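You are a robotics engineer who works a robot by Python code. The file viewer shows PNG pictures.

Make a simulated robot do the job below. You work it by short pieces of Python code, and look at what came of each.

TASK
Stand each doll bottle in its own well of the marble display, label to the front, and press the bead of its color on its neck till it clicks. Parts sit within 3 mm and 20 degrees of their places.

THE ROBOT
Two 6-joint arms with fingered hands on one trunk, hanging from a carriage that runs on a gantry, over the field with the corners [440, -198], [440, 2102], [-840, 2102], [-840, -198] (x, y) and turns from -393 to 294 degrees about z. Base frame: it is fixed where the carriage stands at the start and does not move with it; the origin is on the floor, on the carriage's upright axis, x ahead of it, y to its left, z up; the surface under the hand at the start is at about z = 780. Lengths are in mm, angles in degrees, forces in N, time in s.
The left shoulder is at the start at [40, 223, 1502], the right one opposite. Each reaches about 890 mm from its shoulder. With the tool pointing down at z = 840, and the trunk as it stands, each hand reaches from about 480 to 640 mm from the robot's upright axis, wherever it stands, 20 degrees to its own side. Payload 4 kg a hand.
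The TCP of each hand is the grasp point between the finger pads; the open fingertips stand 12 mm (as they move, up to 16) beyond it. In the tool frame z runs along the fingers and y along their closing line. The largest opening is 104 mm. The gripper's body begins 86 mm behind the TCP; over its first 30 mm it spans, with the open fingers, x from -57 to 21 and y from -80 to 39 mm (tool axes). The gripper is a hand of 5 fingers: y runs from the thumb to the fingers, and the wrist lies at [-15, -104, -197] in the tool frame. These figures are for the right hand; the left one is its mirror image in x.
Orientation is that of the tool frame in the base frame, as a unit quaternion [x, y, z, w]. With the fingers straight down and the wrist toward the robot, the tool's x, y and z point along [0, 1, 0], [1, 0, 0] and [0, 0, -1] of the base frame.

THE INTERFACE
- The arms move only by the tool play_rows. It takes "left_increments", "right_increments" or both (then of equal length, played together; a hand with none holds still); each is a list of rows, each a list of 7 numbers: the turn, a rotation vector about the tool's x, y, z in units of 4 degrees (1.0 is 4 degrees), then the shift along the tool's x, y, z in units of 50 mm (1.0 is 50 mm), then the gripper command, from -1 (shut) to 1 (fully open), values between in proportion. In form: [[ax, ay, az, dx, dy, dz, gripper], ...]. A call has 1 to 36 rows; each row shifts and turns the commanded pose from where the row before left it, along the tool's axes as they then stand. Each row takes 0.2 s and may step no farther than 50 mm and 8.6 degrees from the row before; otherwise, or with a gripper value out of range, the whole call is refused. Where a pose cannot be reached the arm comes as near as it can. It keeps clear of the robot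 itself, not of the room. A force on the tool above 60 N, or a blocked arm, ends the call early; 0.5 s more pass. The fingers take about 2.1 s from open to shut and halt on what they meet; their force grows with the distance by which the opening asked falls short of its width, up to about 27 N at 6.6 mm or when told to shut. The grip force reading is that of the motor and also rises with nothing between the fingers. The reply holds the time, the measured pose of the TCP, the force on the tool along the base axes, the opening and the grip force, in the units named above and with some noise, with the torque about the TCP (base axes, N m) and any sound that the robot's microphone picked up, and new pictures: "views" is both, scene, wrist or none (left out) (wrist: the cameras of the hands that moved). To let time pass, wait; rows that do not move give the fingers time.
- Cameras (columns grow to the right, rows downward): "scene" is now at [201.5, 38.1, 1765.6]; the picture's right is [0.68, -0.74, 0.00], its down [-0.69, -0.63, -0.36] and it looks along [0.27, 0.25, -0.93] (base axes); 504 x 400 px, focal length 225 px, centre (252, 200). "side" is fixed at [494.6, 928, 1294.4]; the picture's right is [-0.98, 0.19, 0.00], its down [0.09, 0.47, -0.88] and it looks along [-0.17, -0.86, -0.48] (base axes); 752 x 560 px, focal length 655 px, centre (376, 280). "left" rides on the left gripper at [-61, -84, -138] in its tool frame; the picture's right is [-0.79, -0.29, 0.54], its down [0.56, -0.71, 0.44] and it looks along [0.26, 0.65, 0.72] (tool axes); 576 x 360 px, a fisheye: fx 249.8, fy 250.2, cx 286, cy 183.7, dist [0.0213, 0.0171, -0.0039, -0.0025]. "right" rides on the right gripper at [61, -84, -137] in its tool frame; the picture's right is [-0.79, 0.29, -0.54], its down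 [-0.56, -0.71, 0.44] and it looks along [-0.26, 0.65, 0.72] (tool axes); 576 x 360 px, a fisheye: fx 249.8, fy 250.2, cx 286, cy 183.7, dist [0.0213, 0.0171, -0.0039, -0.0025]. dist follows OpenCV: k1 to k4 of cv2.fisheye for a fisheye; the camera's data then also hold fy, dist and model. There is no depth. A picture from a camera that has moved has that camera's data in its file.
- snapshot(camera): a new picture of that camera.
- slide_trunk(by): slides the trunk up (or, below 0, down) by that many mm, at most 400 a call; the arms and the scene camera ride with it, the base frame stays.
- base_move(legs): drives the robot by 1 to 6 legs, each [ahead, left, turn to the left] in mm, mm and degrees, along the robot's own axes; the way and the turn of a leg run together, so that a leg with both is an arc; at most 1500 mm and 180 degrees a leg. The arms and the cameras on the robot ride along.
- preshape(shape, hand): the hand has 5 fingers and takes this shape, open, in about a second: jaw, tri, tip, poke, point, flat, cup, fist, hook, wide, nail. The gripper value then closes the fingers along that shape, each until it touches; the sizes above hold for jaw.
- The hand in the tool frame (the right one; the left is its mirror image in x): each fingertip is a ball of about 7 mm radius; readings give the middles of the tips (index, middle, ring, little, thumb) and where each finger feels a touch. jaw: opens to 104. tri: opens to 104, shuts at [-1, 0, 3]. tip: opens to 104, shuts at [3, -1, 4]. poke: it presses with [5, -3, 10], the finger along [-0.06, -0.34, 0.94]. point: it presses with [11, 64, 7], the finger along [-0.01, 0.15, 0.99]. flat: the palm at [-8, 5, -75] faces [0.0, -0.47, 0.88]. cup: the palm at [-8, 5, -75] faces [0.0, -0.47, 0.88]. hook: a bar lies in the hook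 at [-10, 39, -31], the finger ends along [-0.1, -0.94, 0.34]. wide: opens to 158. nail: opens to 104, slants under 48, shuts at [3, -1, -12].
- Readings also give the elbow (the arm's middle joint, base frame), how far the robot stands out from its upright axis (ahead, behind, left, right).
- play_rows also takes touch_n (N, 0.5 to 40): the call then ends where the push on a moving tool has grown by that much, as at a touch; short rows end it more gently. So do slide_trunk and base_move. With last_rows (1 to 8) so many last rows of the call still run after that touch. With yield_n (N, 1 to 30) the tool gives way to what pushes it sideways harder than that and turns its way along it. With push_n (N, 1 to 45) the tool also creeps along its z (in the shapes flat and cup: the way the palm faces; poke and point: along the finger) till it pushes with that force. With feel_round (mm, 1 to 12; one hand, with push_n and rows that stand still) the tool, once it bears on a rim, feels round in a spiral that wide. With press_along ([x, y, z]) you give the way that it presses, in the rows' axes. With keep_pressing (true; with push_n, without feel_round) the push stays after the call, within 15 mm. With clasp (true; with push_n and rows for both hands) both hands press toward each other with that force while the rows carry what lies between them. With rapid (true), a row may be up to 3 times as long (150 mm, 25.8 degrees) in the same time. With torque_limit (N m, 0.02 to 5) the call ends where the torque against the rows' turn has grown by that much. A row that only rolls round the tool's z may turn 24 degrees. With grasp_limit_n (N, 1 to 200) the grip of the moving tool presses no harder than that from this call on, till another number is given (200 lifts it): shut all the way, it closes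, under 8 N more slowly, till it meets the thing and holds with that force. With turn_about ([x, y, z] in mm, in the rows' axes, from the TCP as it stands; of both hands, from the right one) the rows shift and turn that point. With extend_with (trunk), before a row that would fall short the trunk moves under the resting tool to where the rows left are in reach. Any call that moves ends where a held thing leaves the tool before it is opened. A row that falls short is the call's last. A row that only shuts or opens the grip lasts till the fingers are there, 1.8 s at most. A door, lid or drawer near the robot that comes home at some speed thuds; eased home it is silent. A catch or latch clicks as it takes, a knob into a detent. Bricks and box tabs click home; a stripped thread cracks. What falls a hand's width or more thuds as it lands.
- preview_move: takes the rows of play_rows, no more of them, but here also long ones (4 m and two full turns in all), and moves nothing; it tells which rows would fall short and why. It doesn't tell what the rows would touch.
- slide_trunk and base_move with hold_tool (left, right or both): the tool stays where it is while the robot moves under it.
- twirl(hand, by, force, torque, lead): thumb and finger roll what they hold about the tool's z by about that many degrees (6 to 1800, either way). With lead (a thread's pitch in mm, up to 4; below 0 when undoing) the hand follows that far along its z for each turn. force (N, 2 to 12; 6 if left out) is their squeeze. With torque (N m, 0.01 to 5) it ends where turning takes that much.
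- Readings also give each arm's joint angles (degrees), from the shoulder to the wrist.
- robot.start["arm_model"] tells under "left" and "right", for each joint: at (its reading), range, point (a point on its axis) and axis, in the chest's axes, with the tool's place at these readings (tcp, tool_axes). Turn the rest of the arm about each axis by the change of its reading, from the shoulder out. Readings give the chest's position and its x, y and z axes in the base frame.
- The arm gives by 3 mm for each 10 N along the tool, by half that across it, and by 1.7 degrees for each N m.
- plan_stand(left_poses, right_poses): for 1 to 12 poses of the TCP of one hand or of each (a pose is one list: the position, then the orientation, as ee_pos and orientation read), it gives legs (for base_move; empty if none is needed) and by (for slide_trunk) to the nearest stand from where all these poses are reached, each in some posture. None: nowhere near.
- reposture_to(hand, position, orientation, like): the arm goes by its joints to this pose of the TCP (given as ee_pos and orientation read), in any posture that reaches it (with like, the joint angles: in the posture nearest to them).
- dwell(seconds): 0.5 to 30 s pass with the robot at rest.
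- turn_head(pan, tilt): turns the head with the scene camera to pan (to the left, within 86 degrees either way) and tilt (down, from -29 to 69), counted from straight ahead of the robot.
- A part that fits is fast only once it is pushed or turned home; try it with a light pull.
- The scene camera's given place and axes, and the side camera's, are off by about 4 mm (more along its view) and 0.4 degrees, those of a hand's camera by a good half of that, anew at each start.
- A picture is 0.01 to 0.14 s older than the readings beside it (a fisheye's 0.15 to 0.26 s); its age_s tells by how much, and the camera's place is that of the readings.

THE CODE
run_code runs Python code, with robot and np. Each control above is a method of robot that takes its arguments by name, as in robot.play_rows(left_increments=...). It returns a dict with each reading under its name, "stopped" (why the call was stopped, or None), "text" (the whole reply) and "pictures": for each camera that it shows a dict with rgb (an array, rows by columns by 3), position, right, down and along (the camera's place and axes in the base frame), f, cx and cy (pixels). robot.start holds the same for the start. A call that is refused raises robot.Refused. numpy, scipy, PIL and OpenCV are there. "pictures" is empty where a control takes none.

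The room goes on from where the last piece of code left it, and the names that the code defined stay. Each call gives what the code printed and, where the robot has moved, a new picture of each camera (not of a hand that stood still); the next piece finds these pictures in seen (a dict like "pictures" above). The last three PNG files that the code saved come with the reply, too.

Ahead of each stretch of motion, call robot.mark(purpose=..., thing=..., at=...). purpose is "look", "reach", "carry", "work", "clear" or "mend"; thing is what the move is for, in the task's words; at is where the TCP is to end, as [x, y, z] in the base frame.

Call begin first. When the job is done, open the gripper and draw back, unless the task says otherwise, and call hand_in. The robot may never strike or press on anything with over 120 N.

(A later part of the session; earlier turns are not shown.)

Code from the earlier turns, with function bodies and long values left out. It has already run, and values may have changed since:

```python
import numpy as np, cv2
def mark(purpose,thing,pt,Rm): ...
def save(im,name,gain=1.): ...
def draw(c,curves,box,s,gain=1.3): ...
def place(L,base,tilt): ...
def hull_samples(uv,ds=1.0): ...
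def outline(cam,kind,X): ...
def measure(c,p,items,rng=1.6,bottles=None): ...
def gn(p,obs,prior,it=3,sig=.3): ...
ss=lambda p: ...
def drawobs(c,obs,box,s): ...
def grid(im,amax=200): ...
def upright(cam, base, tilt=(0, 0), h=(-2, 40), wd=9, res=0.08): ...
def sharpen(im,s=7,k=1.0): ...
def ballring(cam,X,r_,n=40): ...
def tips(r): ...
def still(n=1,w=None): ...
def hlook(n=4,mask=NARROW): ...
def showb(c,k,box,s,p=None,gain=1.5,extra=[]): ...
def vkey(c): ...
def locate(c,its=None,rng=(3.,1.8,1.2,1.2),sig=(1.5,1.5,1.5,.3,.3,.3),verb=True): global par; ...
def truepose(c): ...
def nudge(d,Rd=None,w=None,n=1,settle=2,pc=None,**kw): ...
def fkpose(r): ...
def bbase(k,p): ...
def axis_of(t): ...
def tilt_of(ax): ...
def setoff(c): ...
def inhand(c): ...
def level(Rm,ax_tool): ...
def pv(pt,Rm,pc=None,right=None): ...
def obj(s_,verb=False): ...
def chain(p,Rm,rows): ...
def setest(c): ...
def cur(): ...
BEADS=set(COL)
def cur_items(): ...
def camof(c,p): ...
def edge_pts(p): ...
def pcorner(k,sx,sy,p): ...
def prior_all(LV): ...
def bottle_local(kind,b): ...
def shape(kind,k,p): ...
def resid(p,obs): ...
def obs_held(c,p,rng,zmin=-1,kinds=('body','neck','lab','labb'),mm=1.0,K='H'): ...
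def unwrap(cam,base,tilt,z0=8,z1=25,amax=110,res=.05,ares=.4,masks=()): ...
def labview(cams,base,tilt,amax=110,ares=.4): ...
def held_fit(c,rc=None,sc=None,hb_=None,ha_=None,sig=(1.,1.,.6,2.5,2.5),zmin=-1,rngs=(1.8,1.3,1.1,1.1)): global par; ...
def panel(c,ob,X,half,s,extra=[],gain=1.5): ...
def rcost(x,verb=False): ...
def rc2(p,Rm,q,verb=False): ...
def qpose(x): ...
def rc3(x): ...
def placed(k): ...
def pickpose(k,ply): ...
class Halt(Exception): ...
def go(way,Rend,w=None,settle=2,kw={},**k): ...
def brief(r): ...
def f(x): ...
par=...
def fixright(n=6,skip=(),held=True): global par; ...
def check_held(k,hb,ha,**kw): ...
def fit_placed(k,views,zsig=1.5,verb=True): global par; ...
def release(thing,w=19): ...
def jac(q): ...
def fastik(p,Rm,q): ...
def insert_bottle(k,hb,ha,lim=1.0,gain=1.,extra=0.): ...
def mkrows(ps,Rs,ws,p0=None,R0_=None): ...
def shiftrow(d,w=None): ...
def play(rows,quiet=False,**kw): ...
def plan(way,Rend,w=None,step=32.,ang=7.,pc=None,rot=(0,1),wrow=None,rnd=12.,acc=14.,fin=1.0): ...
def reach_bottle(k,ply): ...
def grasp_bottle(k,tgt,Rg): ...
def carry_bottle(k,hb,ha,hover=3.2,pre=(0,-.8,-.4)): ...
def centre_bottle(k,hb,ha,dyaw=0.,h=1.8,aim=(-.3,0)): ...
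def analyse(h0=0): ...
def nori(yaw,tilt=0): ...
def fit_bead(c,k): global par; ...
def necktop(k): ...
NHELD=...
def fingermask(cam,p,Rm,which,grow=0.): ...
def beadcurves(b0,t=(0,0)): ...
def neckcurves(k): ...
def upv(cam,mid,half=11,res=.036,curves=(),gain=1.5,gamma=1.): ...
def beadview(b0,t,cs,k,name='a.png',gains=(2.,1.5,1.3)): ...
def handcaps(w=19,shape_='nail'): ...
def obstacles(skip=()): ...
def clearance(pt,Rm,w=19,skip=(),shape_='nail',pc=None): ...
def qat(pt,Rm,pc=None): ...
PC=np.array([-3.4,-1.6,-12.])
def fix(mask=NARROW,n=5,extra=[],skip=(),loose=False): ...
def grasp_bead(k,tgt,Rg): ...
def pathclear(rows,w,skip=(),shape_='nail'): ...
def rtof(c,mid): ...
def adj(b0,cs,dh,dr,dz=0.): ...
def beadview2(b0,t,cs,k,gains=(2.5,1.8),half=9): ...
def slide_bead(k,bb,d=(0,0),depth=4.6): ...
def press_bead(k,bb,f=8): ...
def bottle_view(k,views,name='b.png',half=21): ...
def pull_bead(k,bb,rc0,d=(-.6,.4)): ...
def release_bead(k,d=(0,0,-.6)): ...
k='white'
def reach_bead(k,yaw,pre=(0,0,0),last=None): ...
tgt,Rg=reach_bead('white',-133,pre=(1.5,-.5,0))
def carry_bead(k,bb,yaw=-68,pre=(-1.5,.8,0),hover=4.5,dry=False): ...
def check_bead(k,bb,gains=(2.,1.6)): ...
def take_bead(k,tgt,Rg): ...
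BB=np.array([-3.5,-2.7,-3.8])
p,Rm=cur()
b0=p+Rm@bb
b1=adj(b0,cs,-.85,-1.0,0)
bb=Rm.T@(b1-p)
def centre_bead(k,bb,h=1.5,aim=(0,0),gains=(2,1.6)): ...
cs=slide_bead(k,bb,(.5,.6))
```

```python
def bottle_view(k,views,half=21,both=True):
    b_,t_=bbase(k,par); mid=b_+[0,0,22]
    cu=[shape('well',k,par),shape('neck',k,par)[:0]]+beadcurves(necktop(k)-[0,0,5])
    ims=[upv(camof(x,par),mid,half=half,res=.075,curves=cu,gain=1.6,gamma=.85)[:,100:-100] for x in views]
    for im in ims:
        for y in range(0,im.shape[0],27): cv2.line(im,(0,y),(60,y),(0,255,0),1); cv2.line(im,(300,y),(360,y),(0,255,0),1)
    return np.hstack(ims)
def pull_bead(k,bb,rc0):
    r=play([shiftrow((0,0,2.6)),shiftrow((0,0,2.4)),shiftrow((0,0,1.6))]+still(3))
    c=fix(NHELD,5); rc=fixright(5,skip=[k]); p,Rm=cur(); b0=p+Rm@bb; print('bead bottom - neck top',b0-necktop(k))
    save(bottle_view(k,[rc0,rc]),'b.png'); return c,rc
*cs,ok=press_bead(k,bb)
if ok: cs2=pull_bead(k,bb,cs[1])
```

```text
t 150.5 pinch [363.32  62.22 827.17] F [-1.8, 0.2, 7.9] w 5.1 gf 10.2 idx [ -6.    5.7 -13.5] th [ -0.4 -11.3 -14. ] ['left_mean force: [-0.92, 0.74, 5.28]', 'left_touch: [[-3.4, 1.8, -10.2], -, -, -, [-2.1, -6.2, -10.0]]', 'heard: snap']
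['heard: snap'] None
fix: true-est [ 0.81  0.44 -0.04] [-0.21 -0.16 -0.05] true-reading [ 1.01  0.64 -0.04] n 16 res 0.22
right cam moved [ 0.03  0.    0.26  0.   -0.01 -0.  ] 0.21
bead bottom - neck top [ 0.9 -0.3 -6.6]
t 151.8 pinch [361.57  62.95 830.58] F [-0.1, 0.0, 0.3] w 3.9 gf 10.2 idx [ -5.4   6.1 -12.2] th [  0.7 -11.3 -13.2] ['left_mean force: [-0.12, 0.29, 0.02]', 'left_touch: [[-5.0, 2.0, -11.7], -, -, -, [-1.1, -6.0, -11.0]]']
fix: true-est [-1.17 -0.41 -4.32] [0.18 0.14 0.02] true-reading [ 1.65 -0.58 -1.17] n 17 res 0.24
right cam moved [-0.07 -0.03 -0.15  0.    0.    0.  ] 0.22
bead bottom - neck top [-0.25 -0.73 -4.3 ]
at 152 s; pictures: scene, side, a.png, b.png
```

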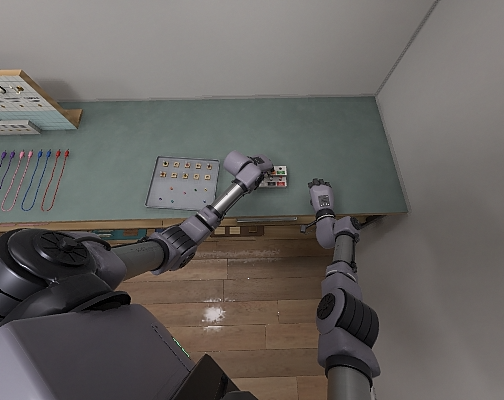

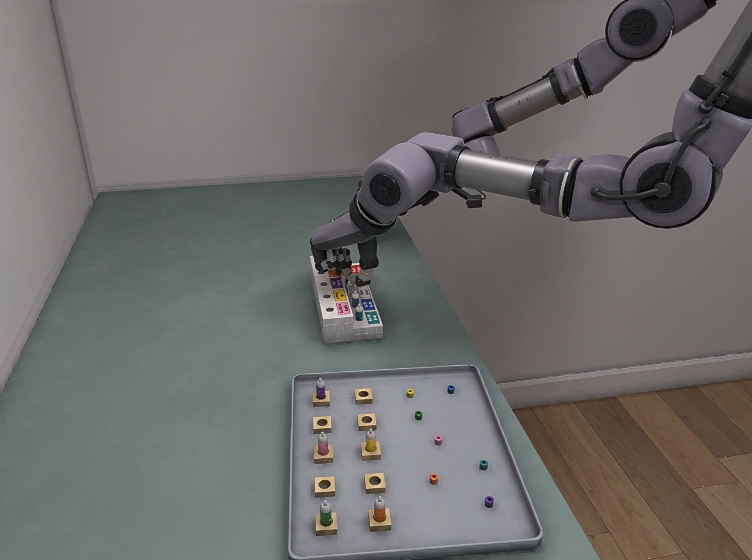

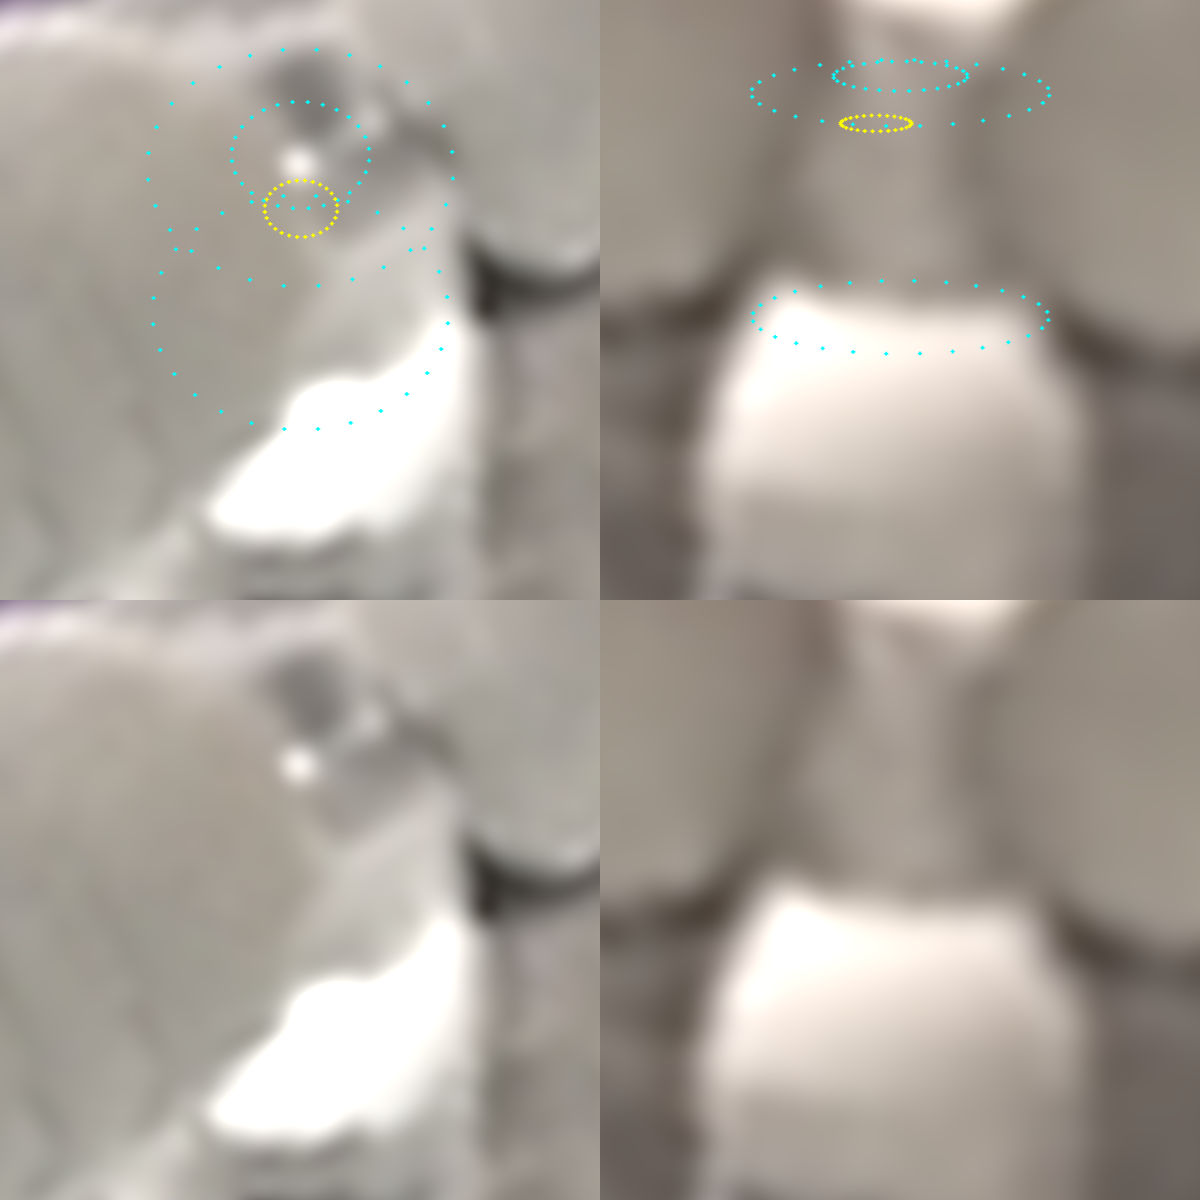

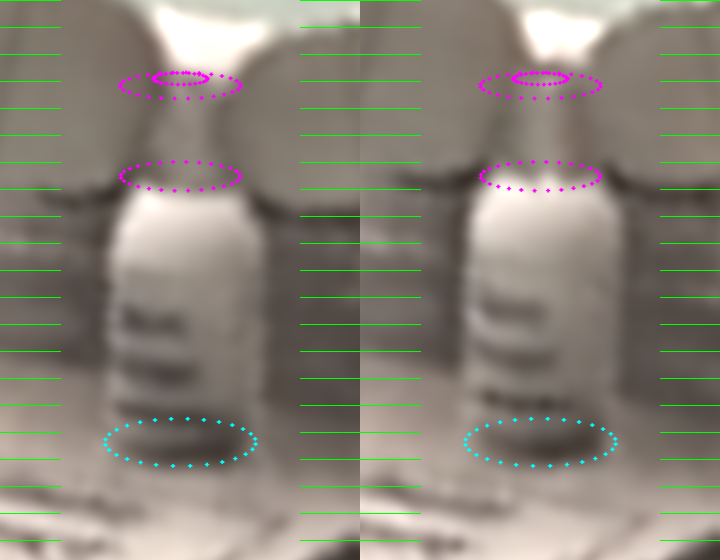

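```python
release_bead(k,(.2,.4,-.9))
rc=fixright(4); save(bottle_view(k,[rc]),'b.png')
k='blue'
tgt,Rg=reach_bead(k,-68,pre=(1.5,0,0))
```

```text
t 153.7 pinch [361.97  64.25 828.68] F [-0.3, -0.1, -0.1] w 14.6 gf 0.0 idx [ -6.7  12.8 -12.2] th [ -1.4 -16.1 -13.2] ['left_mean force: [-0.17, -0.08, -0.05]']
right cam moved [-0.04  0.02 -0.05  0.    0.    0.  ] 0.22
clear [(np.float64(7.2), 'white top')]
t 157.0 pinch [277.28 305.39 799.39] F [0.3, 0.6, -0.1] w 17.9 gf 0.0 idx [ -7.4  16.3 -12.4] th [ -1.  -17.6 -13.5] ['left_mean force: [0.29, 0.25, -0.44]']
   rows 16 reading-est [-0.35 -0.34  0.66]
fix: true-est [-0.75  0.95  0.87] [-0.06 -0.07 -0.31] true-reading [-0.41  1.29  0.21] n 31 res 0.16
pinch - bead [ 0.73  0.98 16.87]
at 157 s; pictures: scene, left, side, b.png, c.png
```

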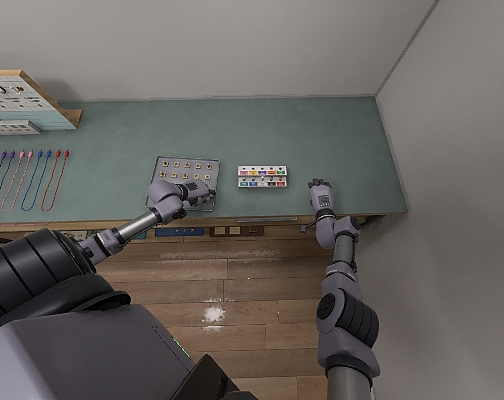

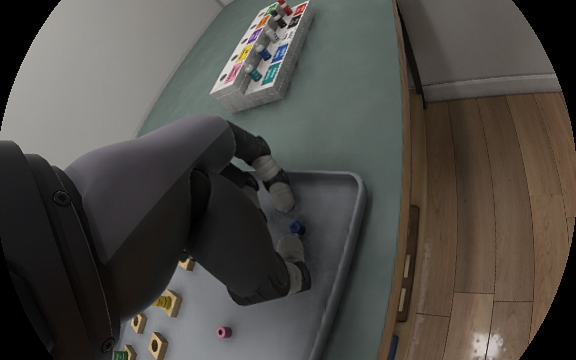

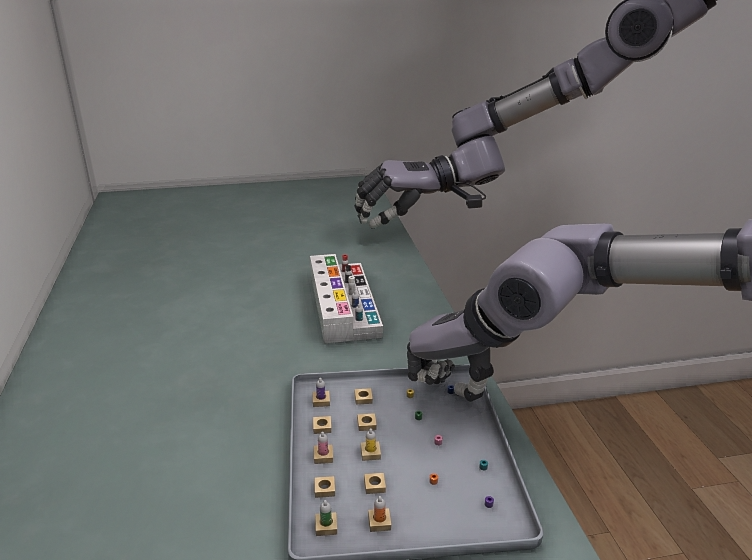

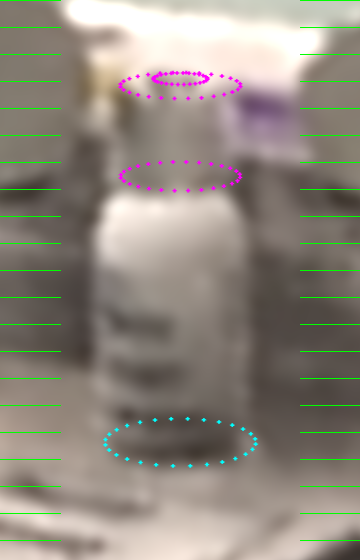

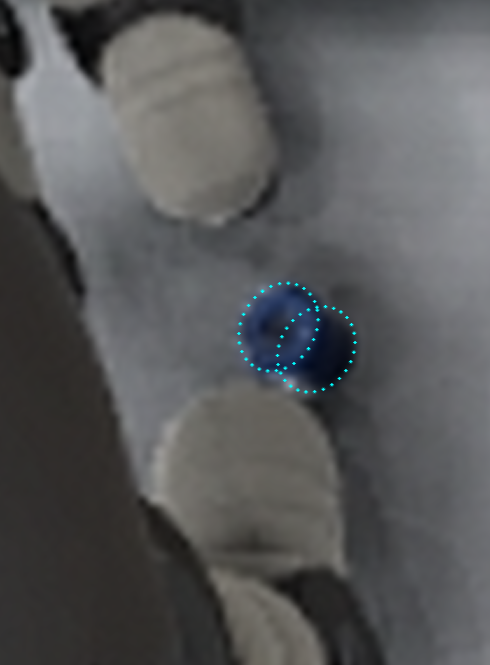

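```python
bb=np.array([-3.4,-3.0,-3.8])
take_bead(k,tgt,Rg)
carry_bead(k,bb,pre=(-1.2,.5,0),hover=4.5)
cs=check_bead(k,bb,(2.2,1.6))
```

```text
t 158.1 pinch [276.16 305.67 790.91] F [-0.2, -0.8, 0.1] w 17.9 gf 0.0 idx [ -7.4  16.3 -12.4] th [ -1.  -17.6 -13.5] []
   rows 4 reading-est [-0.05 -0.04 -2.84]
t 159.3 pinch [275.66 304.18 790.61] F [-0.9, -0.4, 4.7] w 18.9 gf 0.1 idx [ -7.4  16.3 -12.4] th [ -1.3 -18.  -13.9] ['left_mean force: [-0.13, 0.13, 1.66]', 'left_touch: [[-7.4, 15.5, -5.7], -, -, -, [-5.3, -12.5, -5.4]]']
t 161.6 pinch [275.56 304.17 790.31] F [-0.5, -0.3, 2.2] w 5.8 gf 4.8 idx [ -5.9   7.3 -12.4] th [ -0.2 -12.7 -14.1] ['left_mean force: [-0.2, -0.09, 2.55]', 'left_touch: [[-5.6, 3.7, -9.8], -, -, -, [-2.8, -5.8, -12.3]]']
fix: true-est [ 0.55  1.47 -0.25] [-0.07  0.18  0.02] true-reading [ 0.75  1.67 -0.25] n 27 res 0.17
pinch - bead [0.14 0.14 7.32]
clear (np.float64(12.6), 'white top') (np.float64(12.6), 'white top')
t 165.3 pinch [363.96 102.57 837.11] F [0.5, -0.9, -0.1] w 4.7 gf 5.1 idx [ -7.2   7.3 -12.9] th [ -0.2 -10.9 -14.6] ['left_mean force: [0.08, -0.16, 0.01]', 'left_touch: [[-5.3, 2.2, -11.7], -, -, -, [-1.7, -6.0, -13.5]]']
   rows 18 reading-est [ 1.21  0.25 -1.1 ]
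fix: true-est [ 1.95  0.3  -1.32] [0.05 0.17 0.07] true-reading [ 0.74  0.05 -0.22] n 14 res 0.22
right cam moved [ 0.04  0.03 -0.06  0.    0.   -0.  ] 0.23
bead bottom - neck top [0.76 0.79 3.19]
at 165 s; pictures: scene, left, side, c.png, a.png
```

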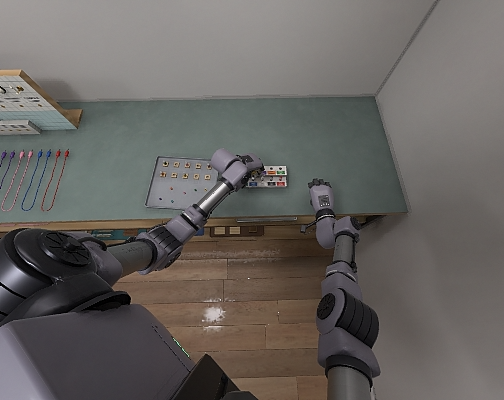

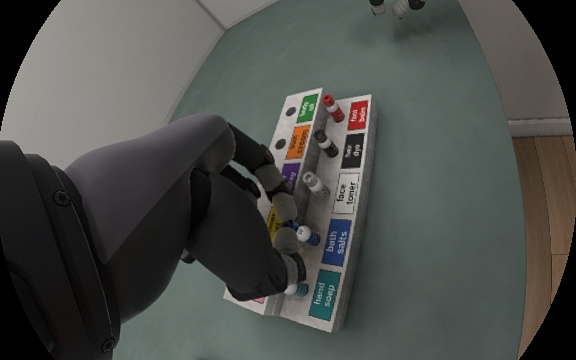

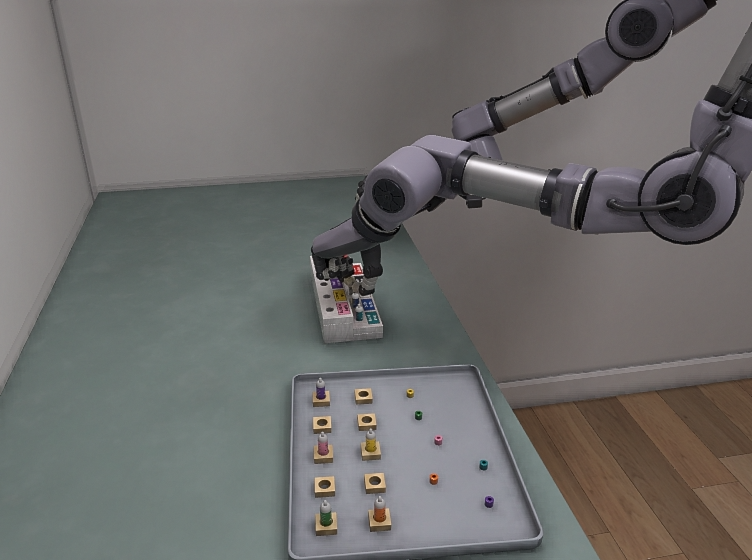

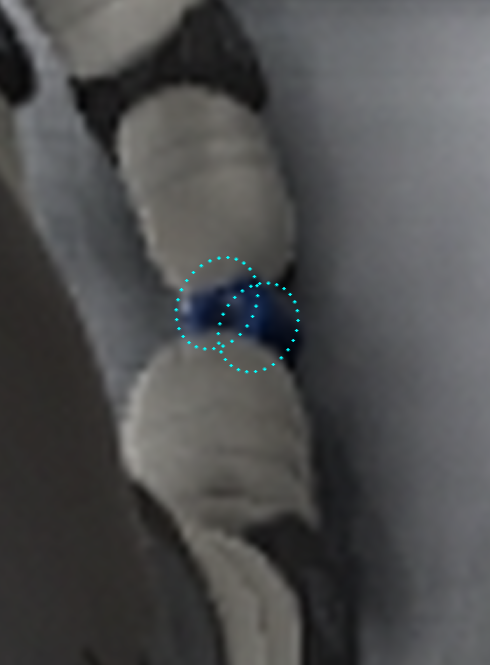

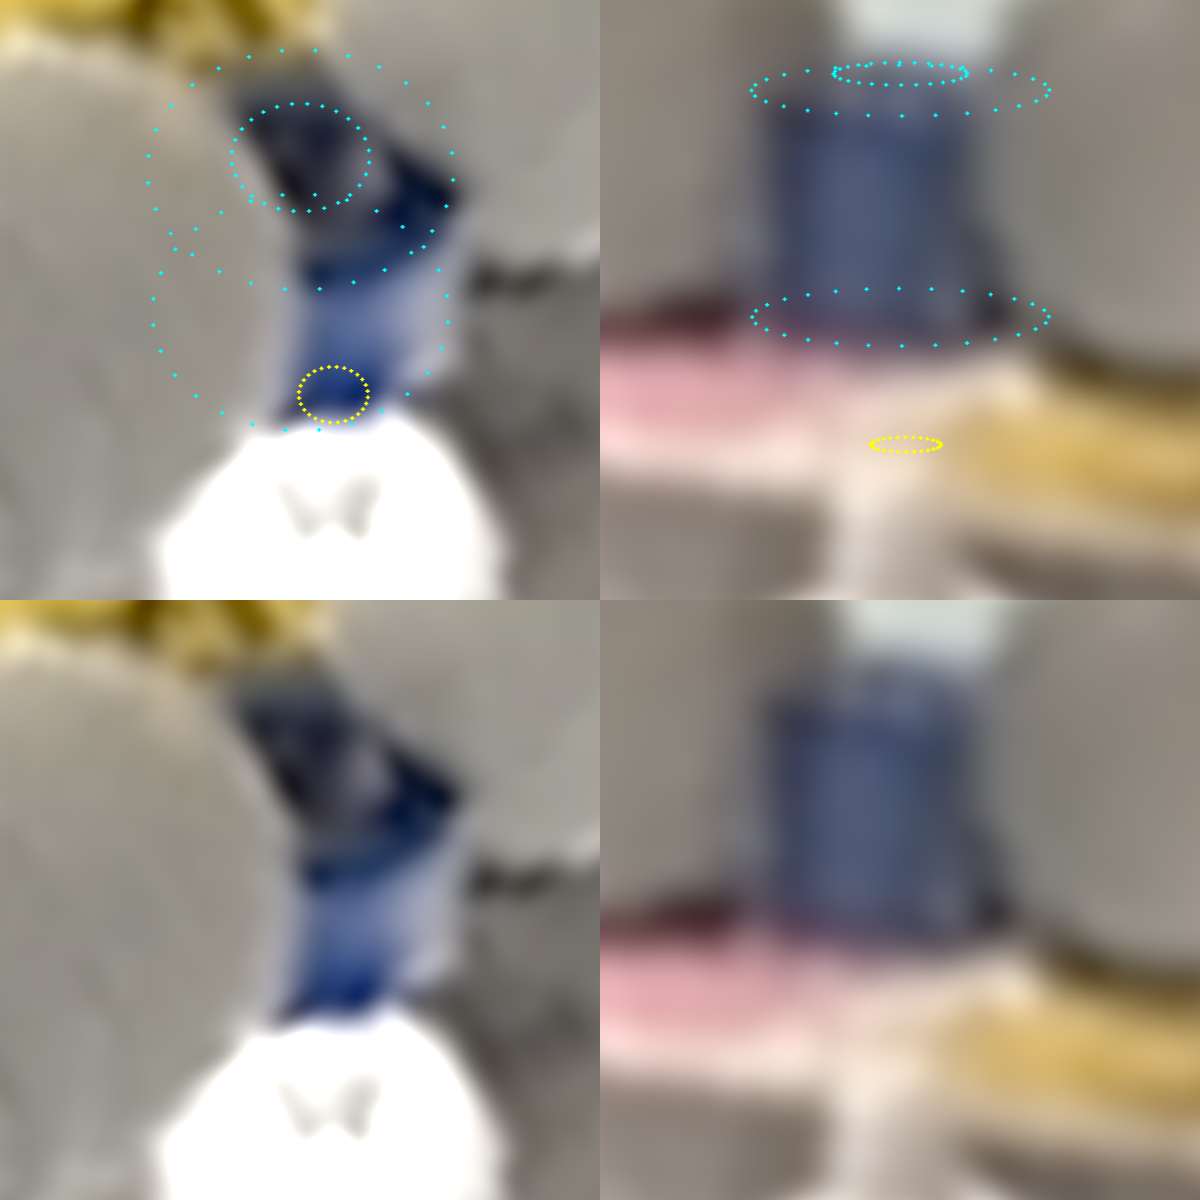

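```python
p,Rm=cur(); b0=p+Rm@bb; b1=adj(b0,cs,.5,-.3,0); bb=Rm.T@(b1-p); print(bb,b1-necktop(k))
cs=slide_bead(k,bb,(.3,-.2))
```

```text
[-4.18 -3.28 -3.8 ] [-0.04  0.55  3.19]
t 167.5 pinch [364.66 102.57 829.41] F [-0.1, -0.3, -0.5] w 4.6 gf 5.3 idx [ -5.5   7.3 -11.7] th [  0.3 -12.1 -14.1] ['left_touch: [[-5.0, 1.8, -11.5], -, -, -, [-2.2, -6.1, -12.9]]']
None
fix: true-est [-0.06 -0.57  0.51] [-0.08  0.01 -0.03] true-reading [ 0.28 -0.72  0.2 ] n 14 res 0.21
right cam moved [ 0.07 -0.02  0.01 -0.   -0.    0.  ] 0.24
bead bottom - neck top [ 0.2  -0.21 -4.09]
at 168 s; pictures: scene, left, side, a.png
```

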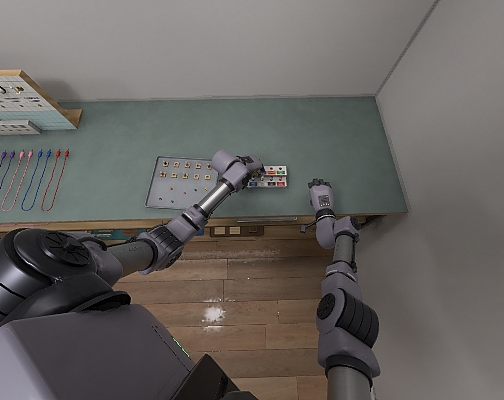

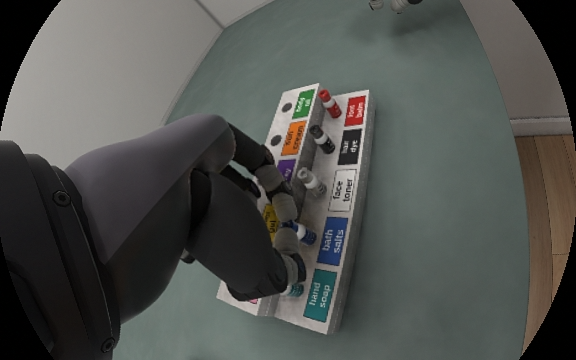

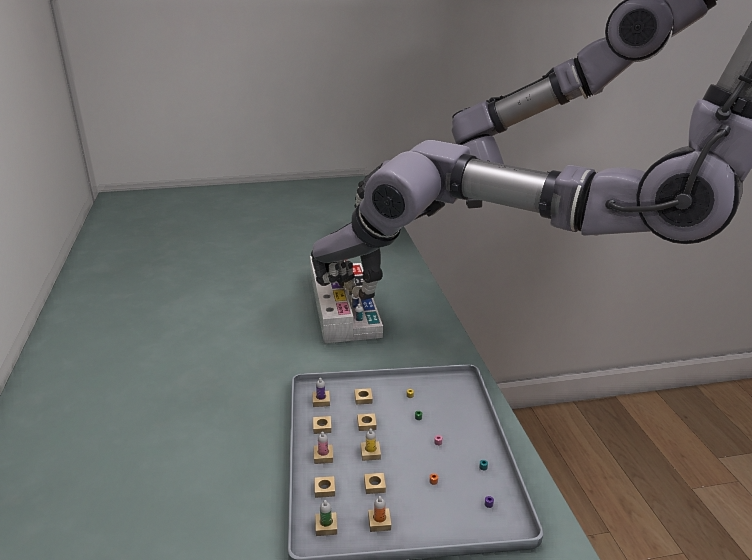

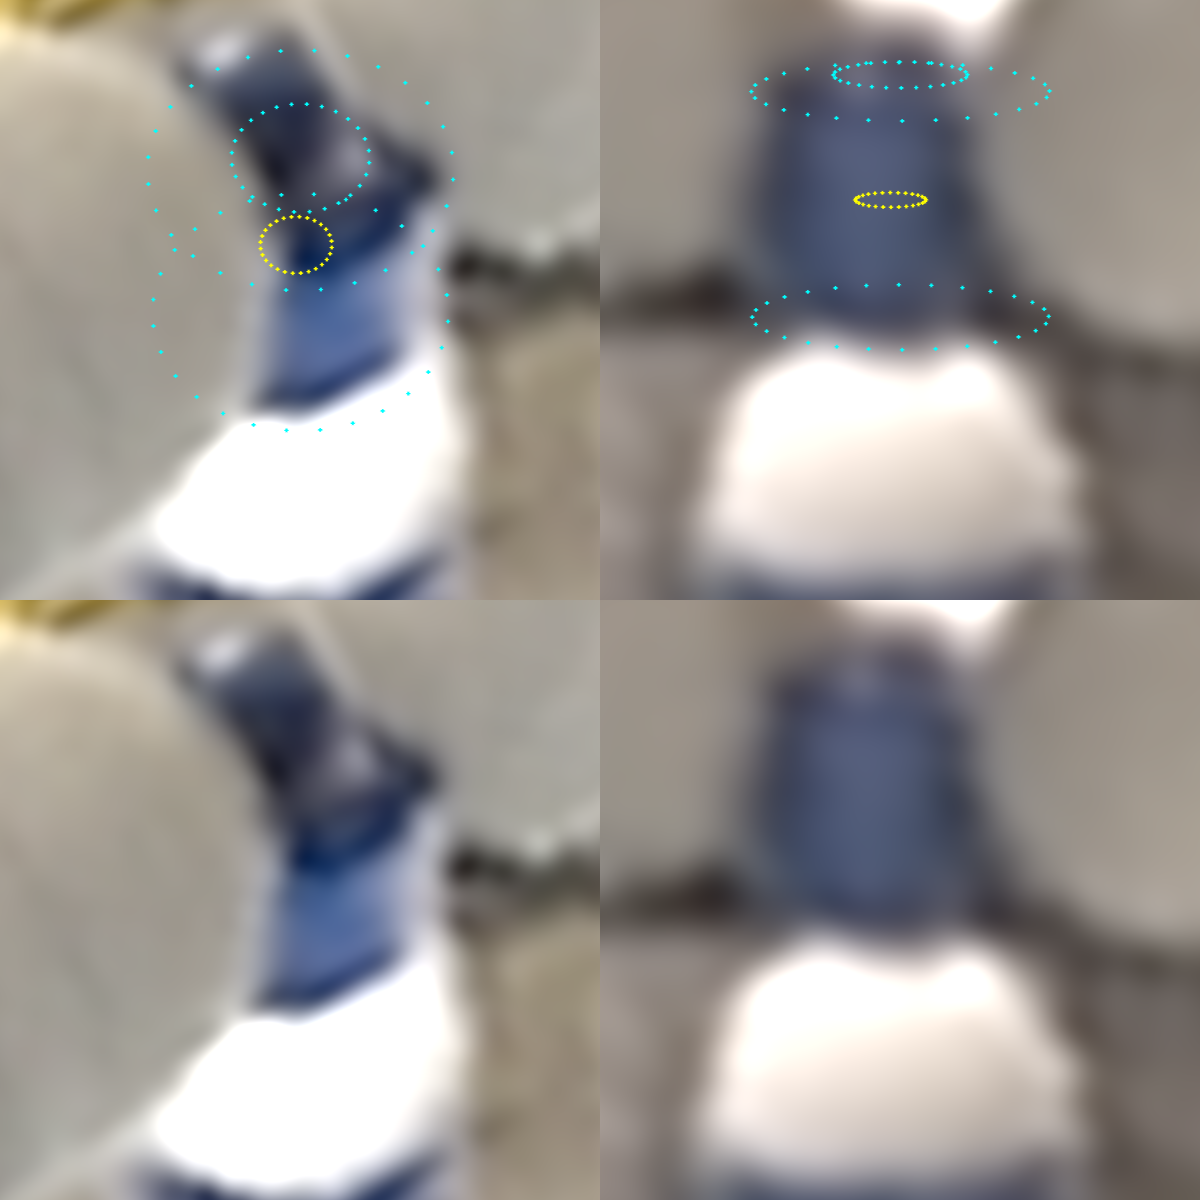

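```python
def press_bead(k,bb,f=8):
    r=play(still(5,0),push_n=f,grasp_limit_n=10)
    heard=[l for l in r['text'].split('\n') if 'heard' in l]; print(heard,r['stopped'])
    c=fix(NHELD,5); rc=fixright(5); p,Rm=cur(); b0=p+Rm@bb; print('bead bottom - neck top',b0-necktop(k))
    if not heard: beadview2(b0,(0,0),(c,rc),k)
    return c,rc,bool(heard)
*cs,ok=press_bead(k,bb)
if ok: cs2=pull_bead(k,bb,cs[1])
```

```text
t 169.0 pinch [366.09 101.35 826.69] F [-2.1, 0.6, 9.1] w 5.1 gf 10.7 idx [ -6.    6.1 -12.5] th [  0.  -10.7 -14.2] ['left_mean force: [-0.9, 0.64, 6.56]', 'left_touch: [[-5.0, 2.6, -11.4], -, -, -, [-2.9, -6.4, -9.9]]', 'heard: snap']
['heard: snap'] None
fix: true-est [-0.92 -0.43  0.32] [ 0.17 -0.32  0.04] true-reading [-0.72 -0.23  0.32] n 14 res 0.21
right cam moved [ 0.05  0.12 -0.01  0.    0.   -0.01] 0.23
bead bottom - neck top [ 0.68 -0.93 -6.7 ]
t 170.2 pinch [363.22 101.18 831.  ] F [-0.7, 0.1, 0.2] w 3.3 gf 9.7 idx [ -5.7   6.2 -12.4] th [  0.  -10.7 -14.2] ['left_mean force: [0.57, 0.01, 0.35]', 'left_touch: [[-4.7, 0.9, -10.2], -, -, -, [-1.4, -6.0, -12.9]]']
fix: true-est [-2.08  0.5  -3.81] [ 0.07  0.09 -0.02] true-reading [ 0.09  0.37 -1.19] n 14 res 0.23
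right cam moved [ 0.04 -0.15  0.11 -0.   -0.01 -0.  ] 0.21
bead bottom - neck top [-1.4  -0.44 -3.9 ]
at 170 s; pictures: scene, side, b.png
```

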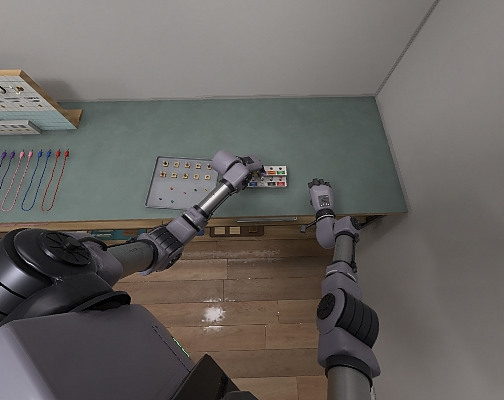

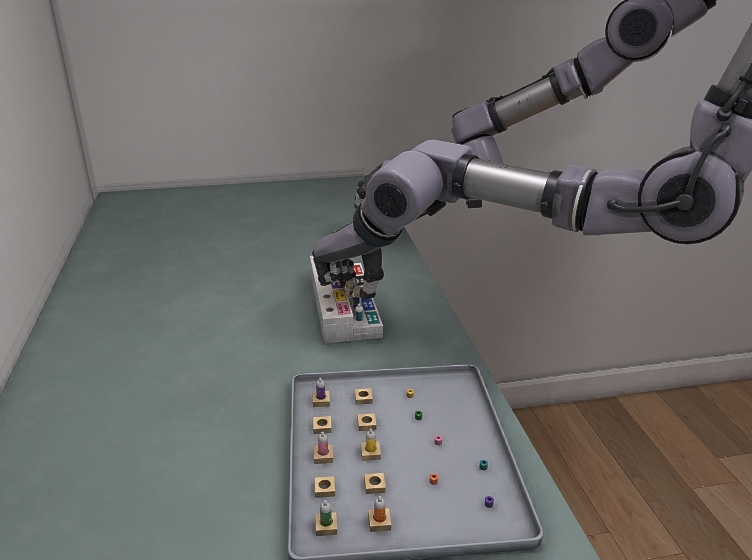

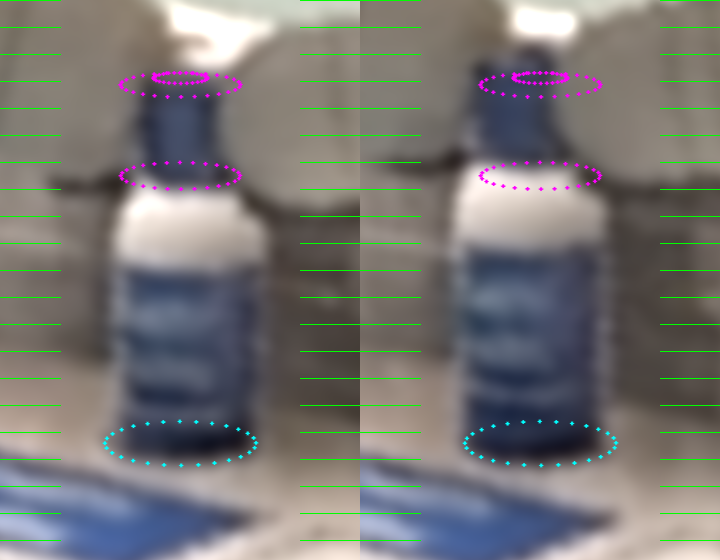

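```python
release_bead(k,(1.0,.2,-1.3))
rc=fixright(4); save(bottle_view(k,[rc]),'b.png')
k='teal'
t_=np.r_[par['b_'+k],par['floor'][0]]
for y_ in (-100,-90,-80,-68): print(y_,clearance(t_+[0,0,7.4],nori(y_),19,[('bead',k)]),qat(t_+[0,0,7.4],nori(y_)))
tgt,Rg=reach_bead(k,-80,pre=(1.2,-.6,0))
```

```text
t 172.1 pinch [362.42 102.98 829.2 ] F [-0.1, 0.1, 0.6] w 14.4 gf 0.1 idx [ -5.5  13.  -12. ] th [  0.5 -14.5 -12.8] ['left_mean force: [0.17, -0.2, 0.0]']
right cam moved [-0.1   0.08 -0.12 -0.    0.01  0.  ] 0.22
-100 (np.float64(6.6), 'purple bead') (array([-35.,  56.,  88., 104., -34., -78.]), np.float64(0.0))
-90 (np.float64(11.1), 'purple bead') (array([-39.,  56.,  92.,  98., -25., -65.]), np.float64(0.0))
-80 (np.float64(16.6), 'purple bead') (array([-42.,  53.,  95.,  82., -18., -44.]), np.float64(0.0))
-68 (np.float64(15.5), 'orange bead') (array([-44.,  47.,  96.,  52., -14., -11.]), np.float64(0.0))
clear []
t 175.8 pinch [280.02 438.11 800.49] F [-0.2, -0.7, -0.5] w 18.5 gf 0.0 idx [ -7.3  16.4 -11.6] th [  0.2 -17.7 -12.6] ['left_mean force: [0.07, -0.15, 0.23]']
   rows 18 reading-est [-0.92  0.75  1.76]
fix: true-est [-0.78 -0.01  0.86] [ 0.18 -0.06 -0.03] true-reading [ 0.13 -0.76 -0.9 ] n 21 res 0.21
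pinch - bead [ 0.41 -0.65 16.86]
at 176 s; pictures: scene, left, side, b.png, c.png
```

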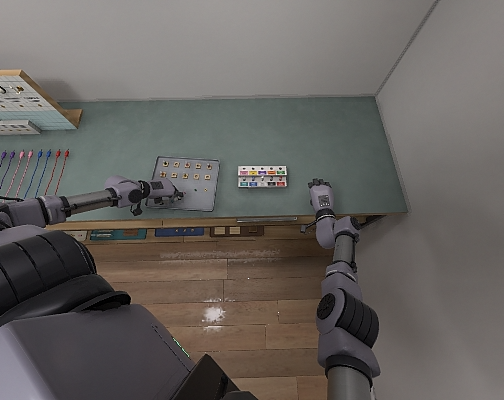

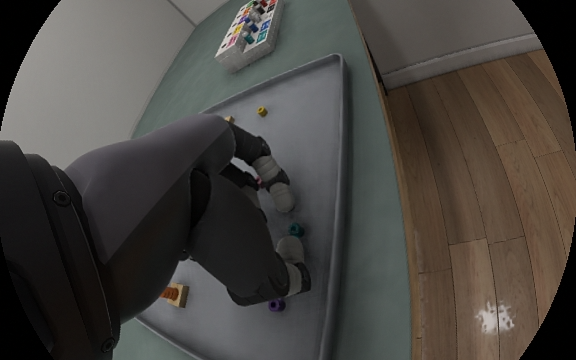

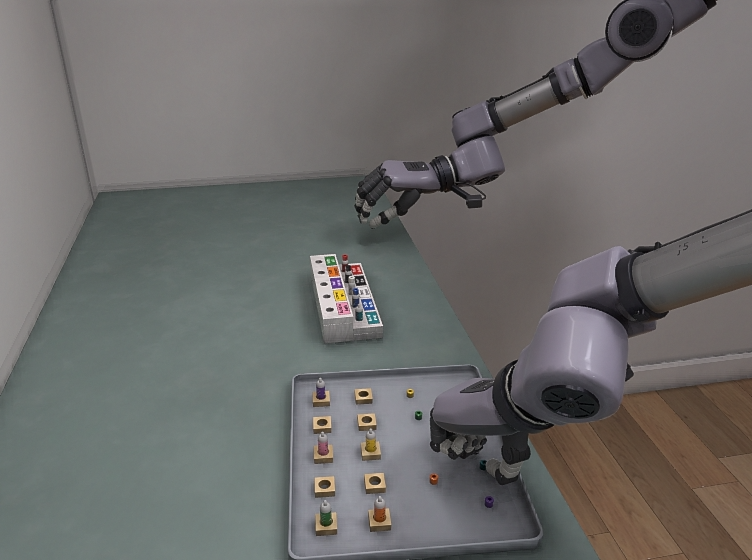

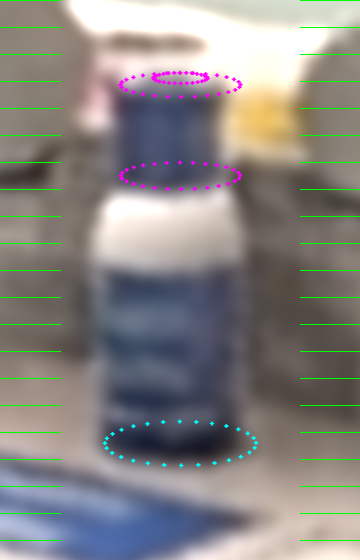

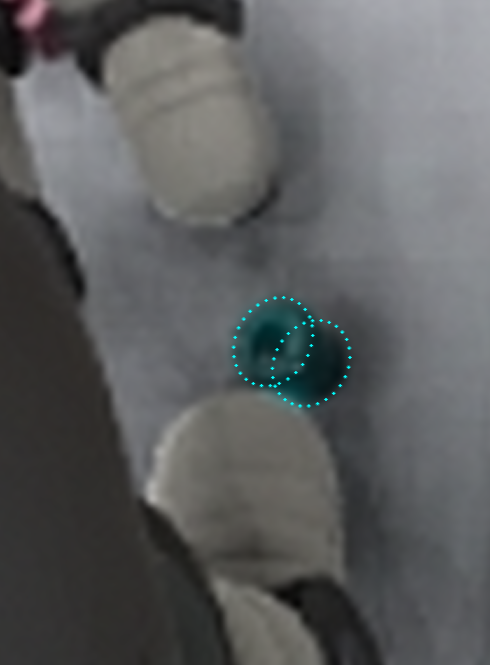

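```python
bb=np.array([-3.6,-3.1,-3.8])
take_bead(k,tgt,Rg)
carry_bead(k,bb,pre=(-1.5,.1,0),hover=4.5)
cs=check_bead(k,bb,(2.2,1.6))
```

```text
t 176.7 pinch [279.86 437.49 793.2 ] F [-0.4, 0.4, -0.1] w 18.5 gf 0.1 idx [ -7.3  16.4 -11.6] th [  0.2 -17.7 -12.6] []
   rows 4 reading-est [ 0.08 -0.55 -0.54]
t 177.8 pinch [279.66 436.99 791.  ] F [-0.1, 0.6, 2.8] w 18.9 gf 0.0 idx [ -7.3  16.4 -11.6] th [  0.2 -17.7 -12.6] ['left_mean force: [0.25, 0.48, 0.05]', 'left_touch: [[-8.4, 14.2, -4.2], -, -, -, [-5.4, -13.1, -5.2]]']
t 179.7 pinch [279.96 436.69 790.7 ] F [0.1, -0.1, 1.6] w 5.6 gf 5.1 idx [ -7.4   7.  -11.9] th [  0.1 -11.3 -14.2] ['left_mean force: [-0.19, -0.35, 2.23]', 'left_touch: [[-4.6, 2.7, -11.5], -, -, -, [-2.1, -6.0, -12.6]]']
fix: true-est [ 0.13  0.59 -0.3 ] [-0.36 -0.04  0.03] true-reading [ 0.33  0.79 -0.3 ] n 21 res 0.2
pinch - bead [ 0.5  -0.48  7.65]
clear (np.float64(12.8), 'blue top') (np.float64(12.8), 'blue top')
t 183.9 pinch [364.87 139.96 838.22] F [0.5, 0.3, -0.6] w 4.0 gf 5.0 idx [ -7.4   7.  -11.9] th [ -0.8 -11.  -13.3] ['left_mean force: [-0.1, -0.44, -0.1]', 'left_touch: [[-4.9, 2.3, -11.4], -, -, -, [-2.1, -4.5, -13.1]]']
   rows 20 reading-est [ 1.59  0.01 -0.  ]
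fix: true-est [ 1.39 -0.35 -0.1 ] [ 0.22  0.26 -0.01] true-reading [-0.21 -0.36 -0.1 ] n 13 res 0.23
right cam moved [-0.05 -0.03  0.03 -0.   -0.   -0.  ] 0.21
bead bottom - neck top [-0.1  -0.26  4.42]
at 184 s; pictures: scene, left, side, c.png, a.png
```

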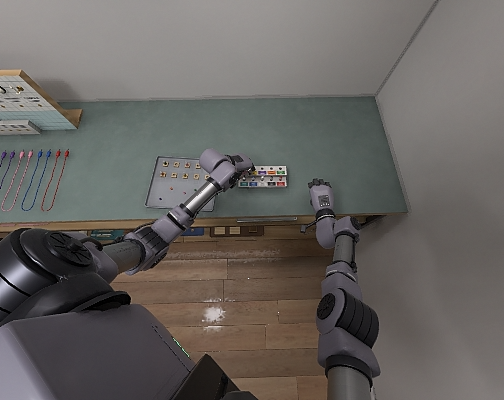

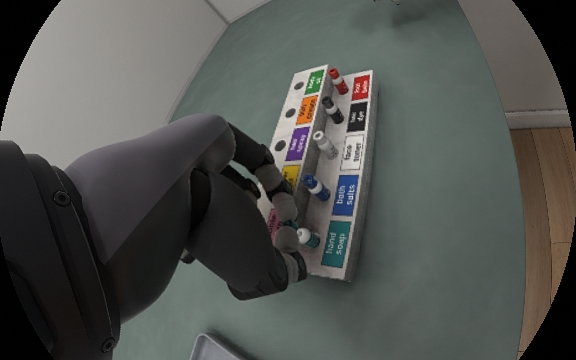

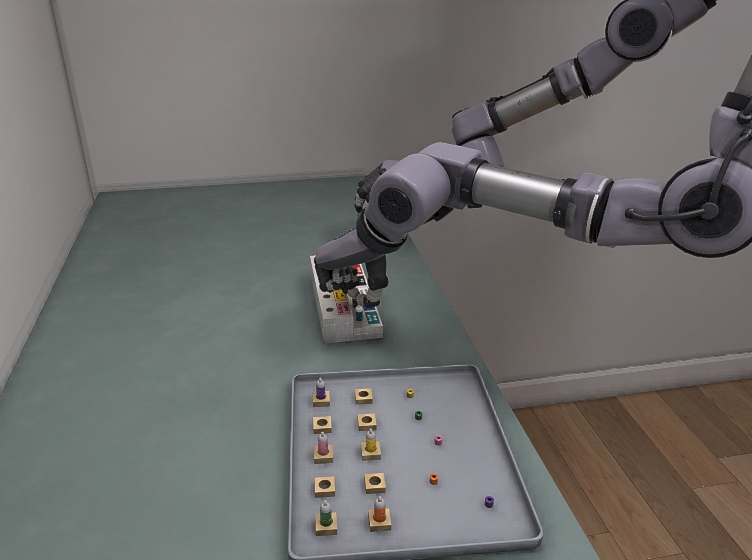

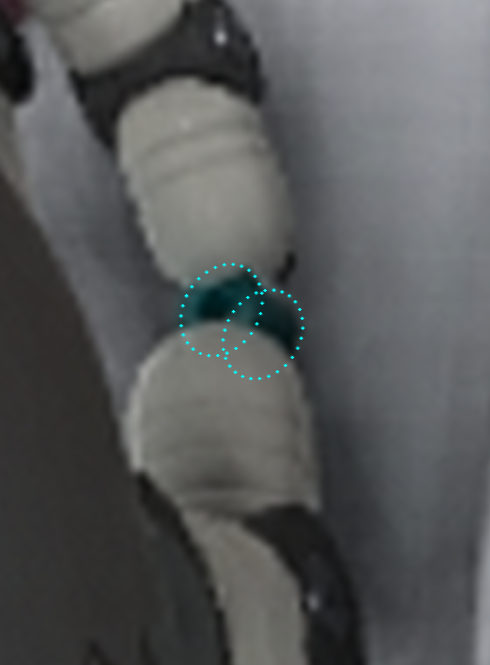

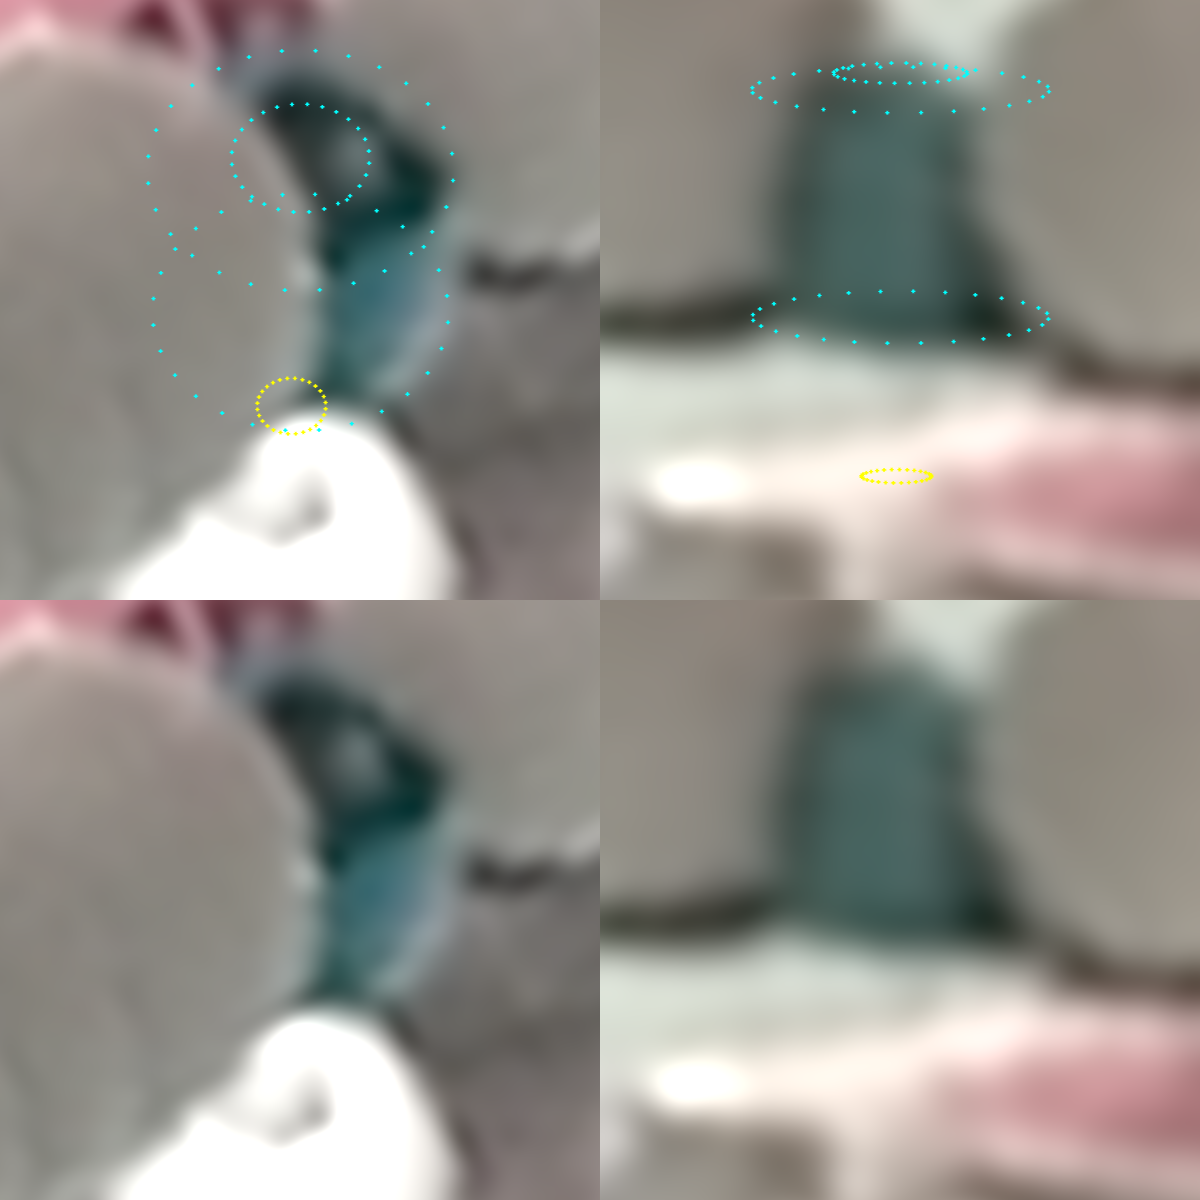

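```python
p,Rm=cur(); b0=p+Rm@bb; b1=adj(b0,cs,.3,.2,0); bb=Rm.T@(b1-p); print(bb,b1-necktop(k))
cs=slide_bead(k,bb,(.3,.5))
```

```text
[-3.81 -2.87 -3.8 ] [-0.13 -0.57  4.42]
t 186.5 pinch [363.97 140.26 829.32] F [-0.2, -0.8, 0.7] w 4.1 gf 5.1 idx [ -7.4   7.  -11.9] th [ -1.  -10.9 -14.2] ['left_touch: [[-5.0, 2.1, -10.8], -, -, -, [-1.9, -4.6, -12.8]]', 'heard: snap']
None
fix: true-est [ 0.07  1.11 -0.49] [-0.01 -0.14  0.03] true-reading [ 1.06  0.95 -0.71] n 13 res 0.21
right cam moved [ 0.   -0.03  0.03 -0.   -0.   -0.  ] 0.21
bead bottom - neck top [ 0.23  1.04 -5.11]
at 187 s; pictures: scene, left, side, a.png
```

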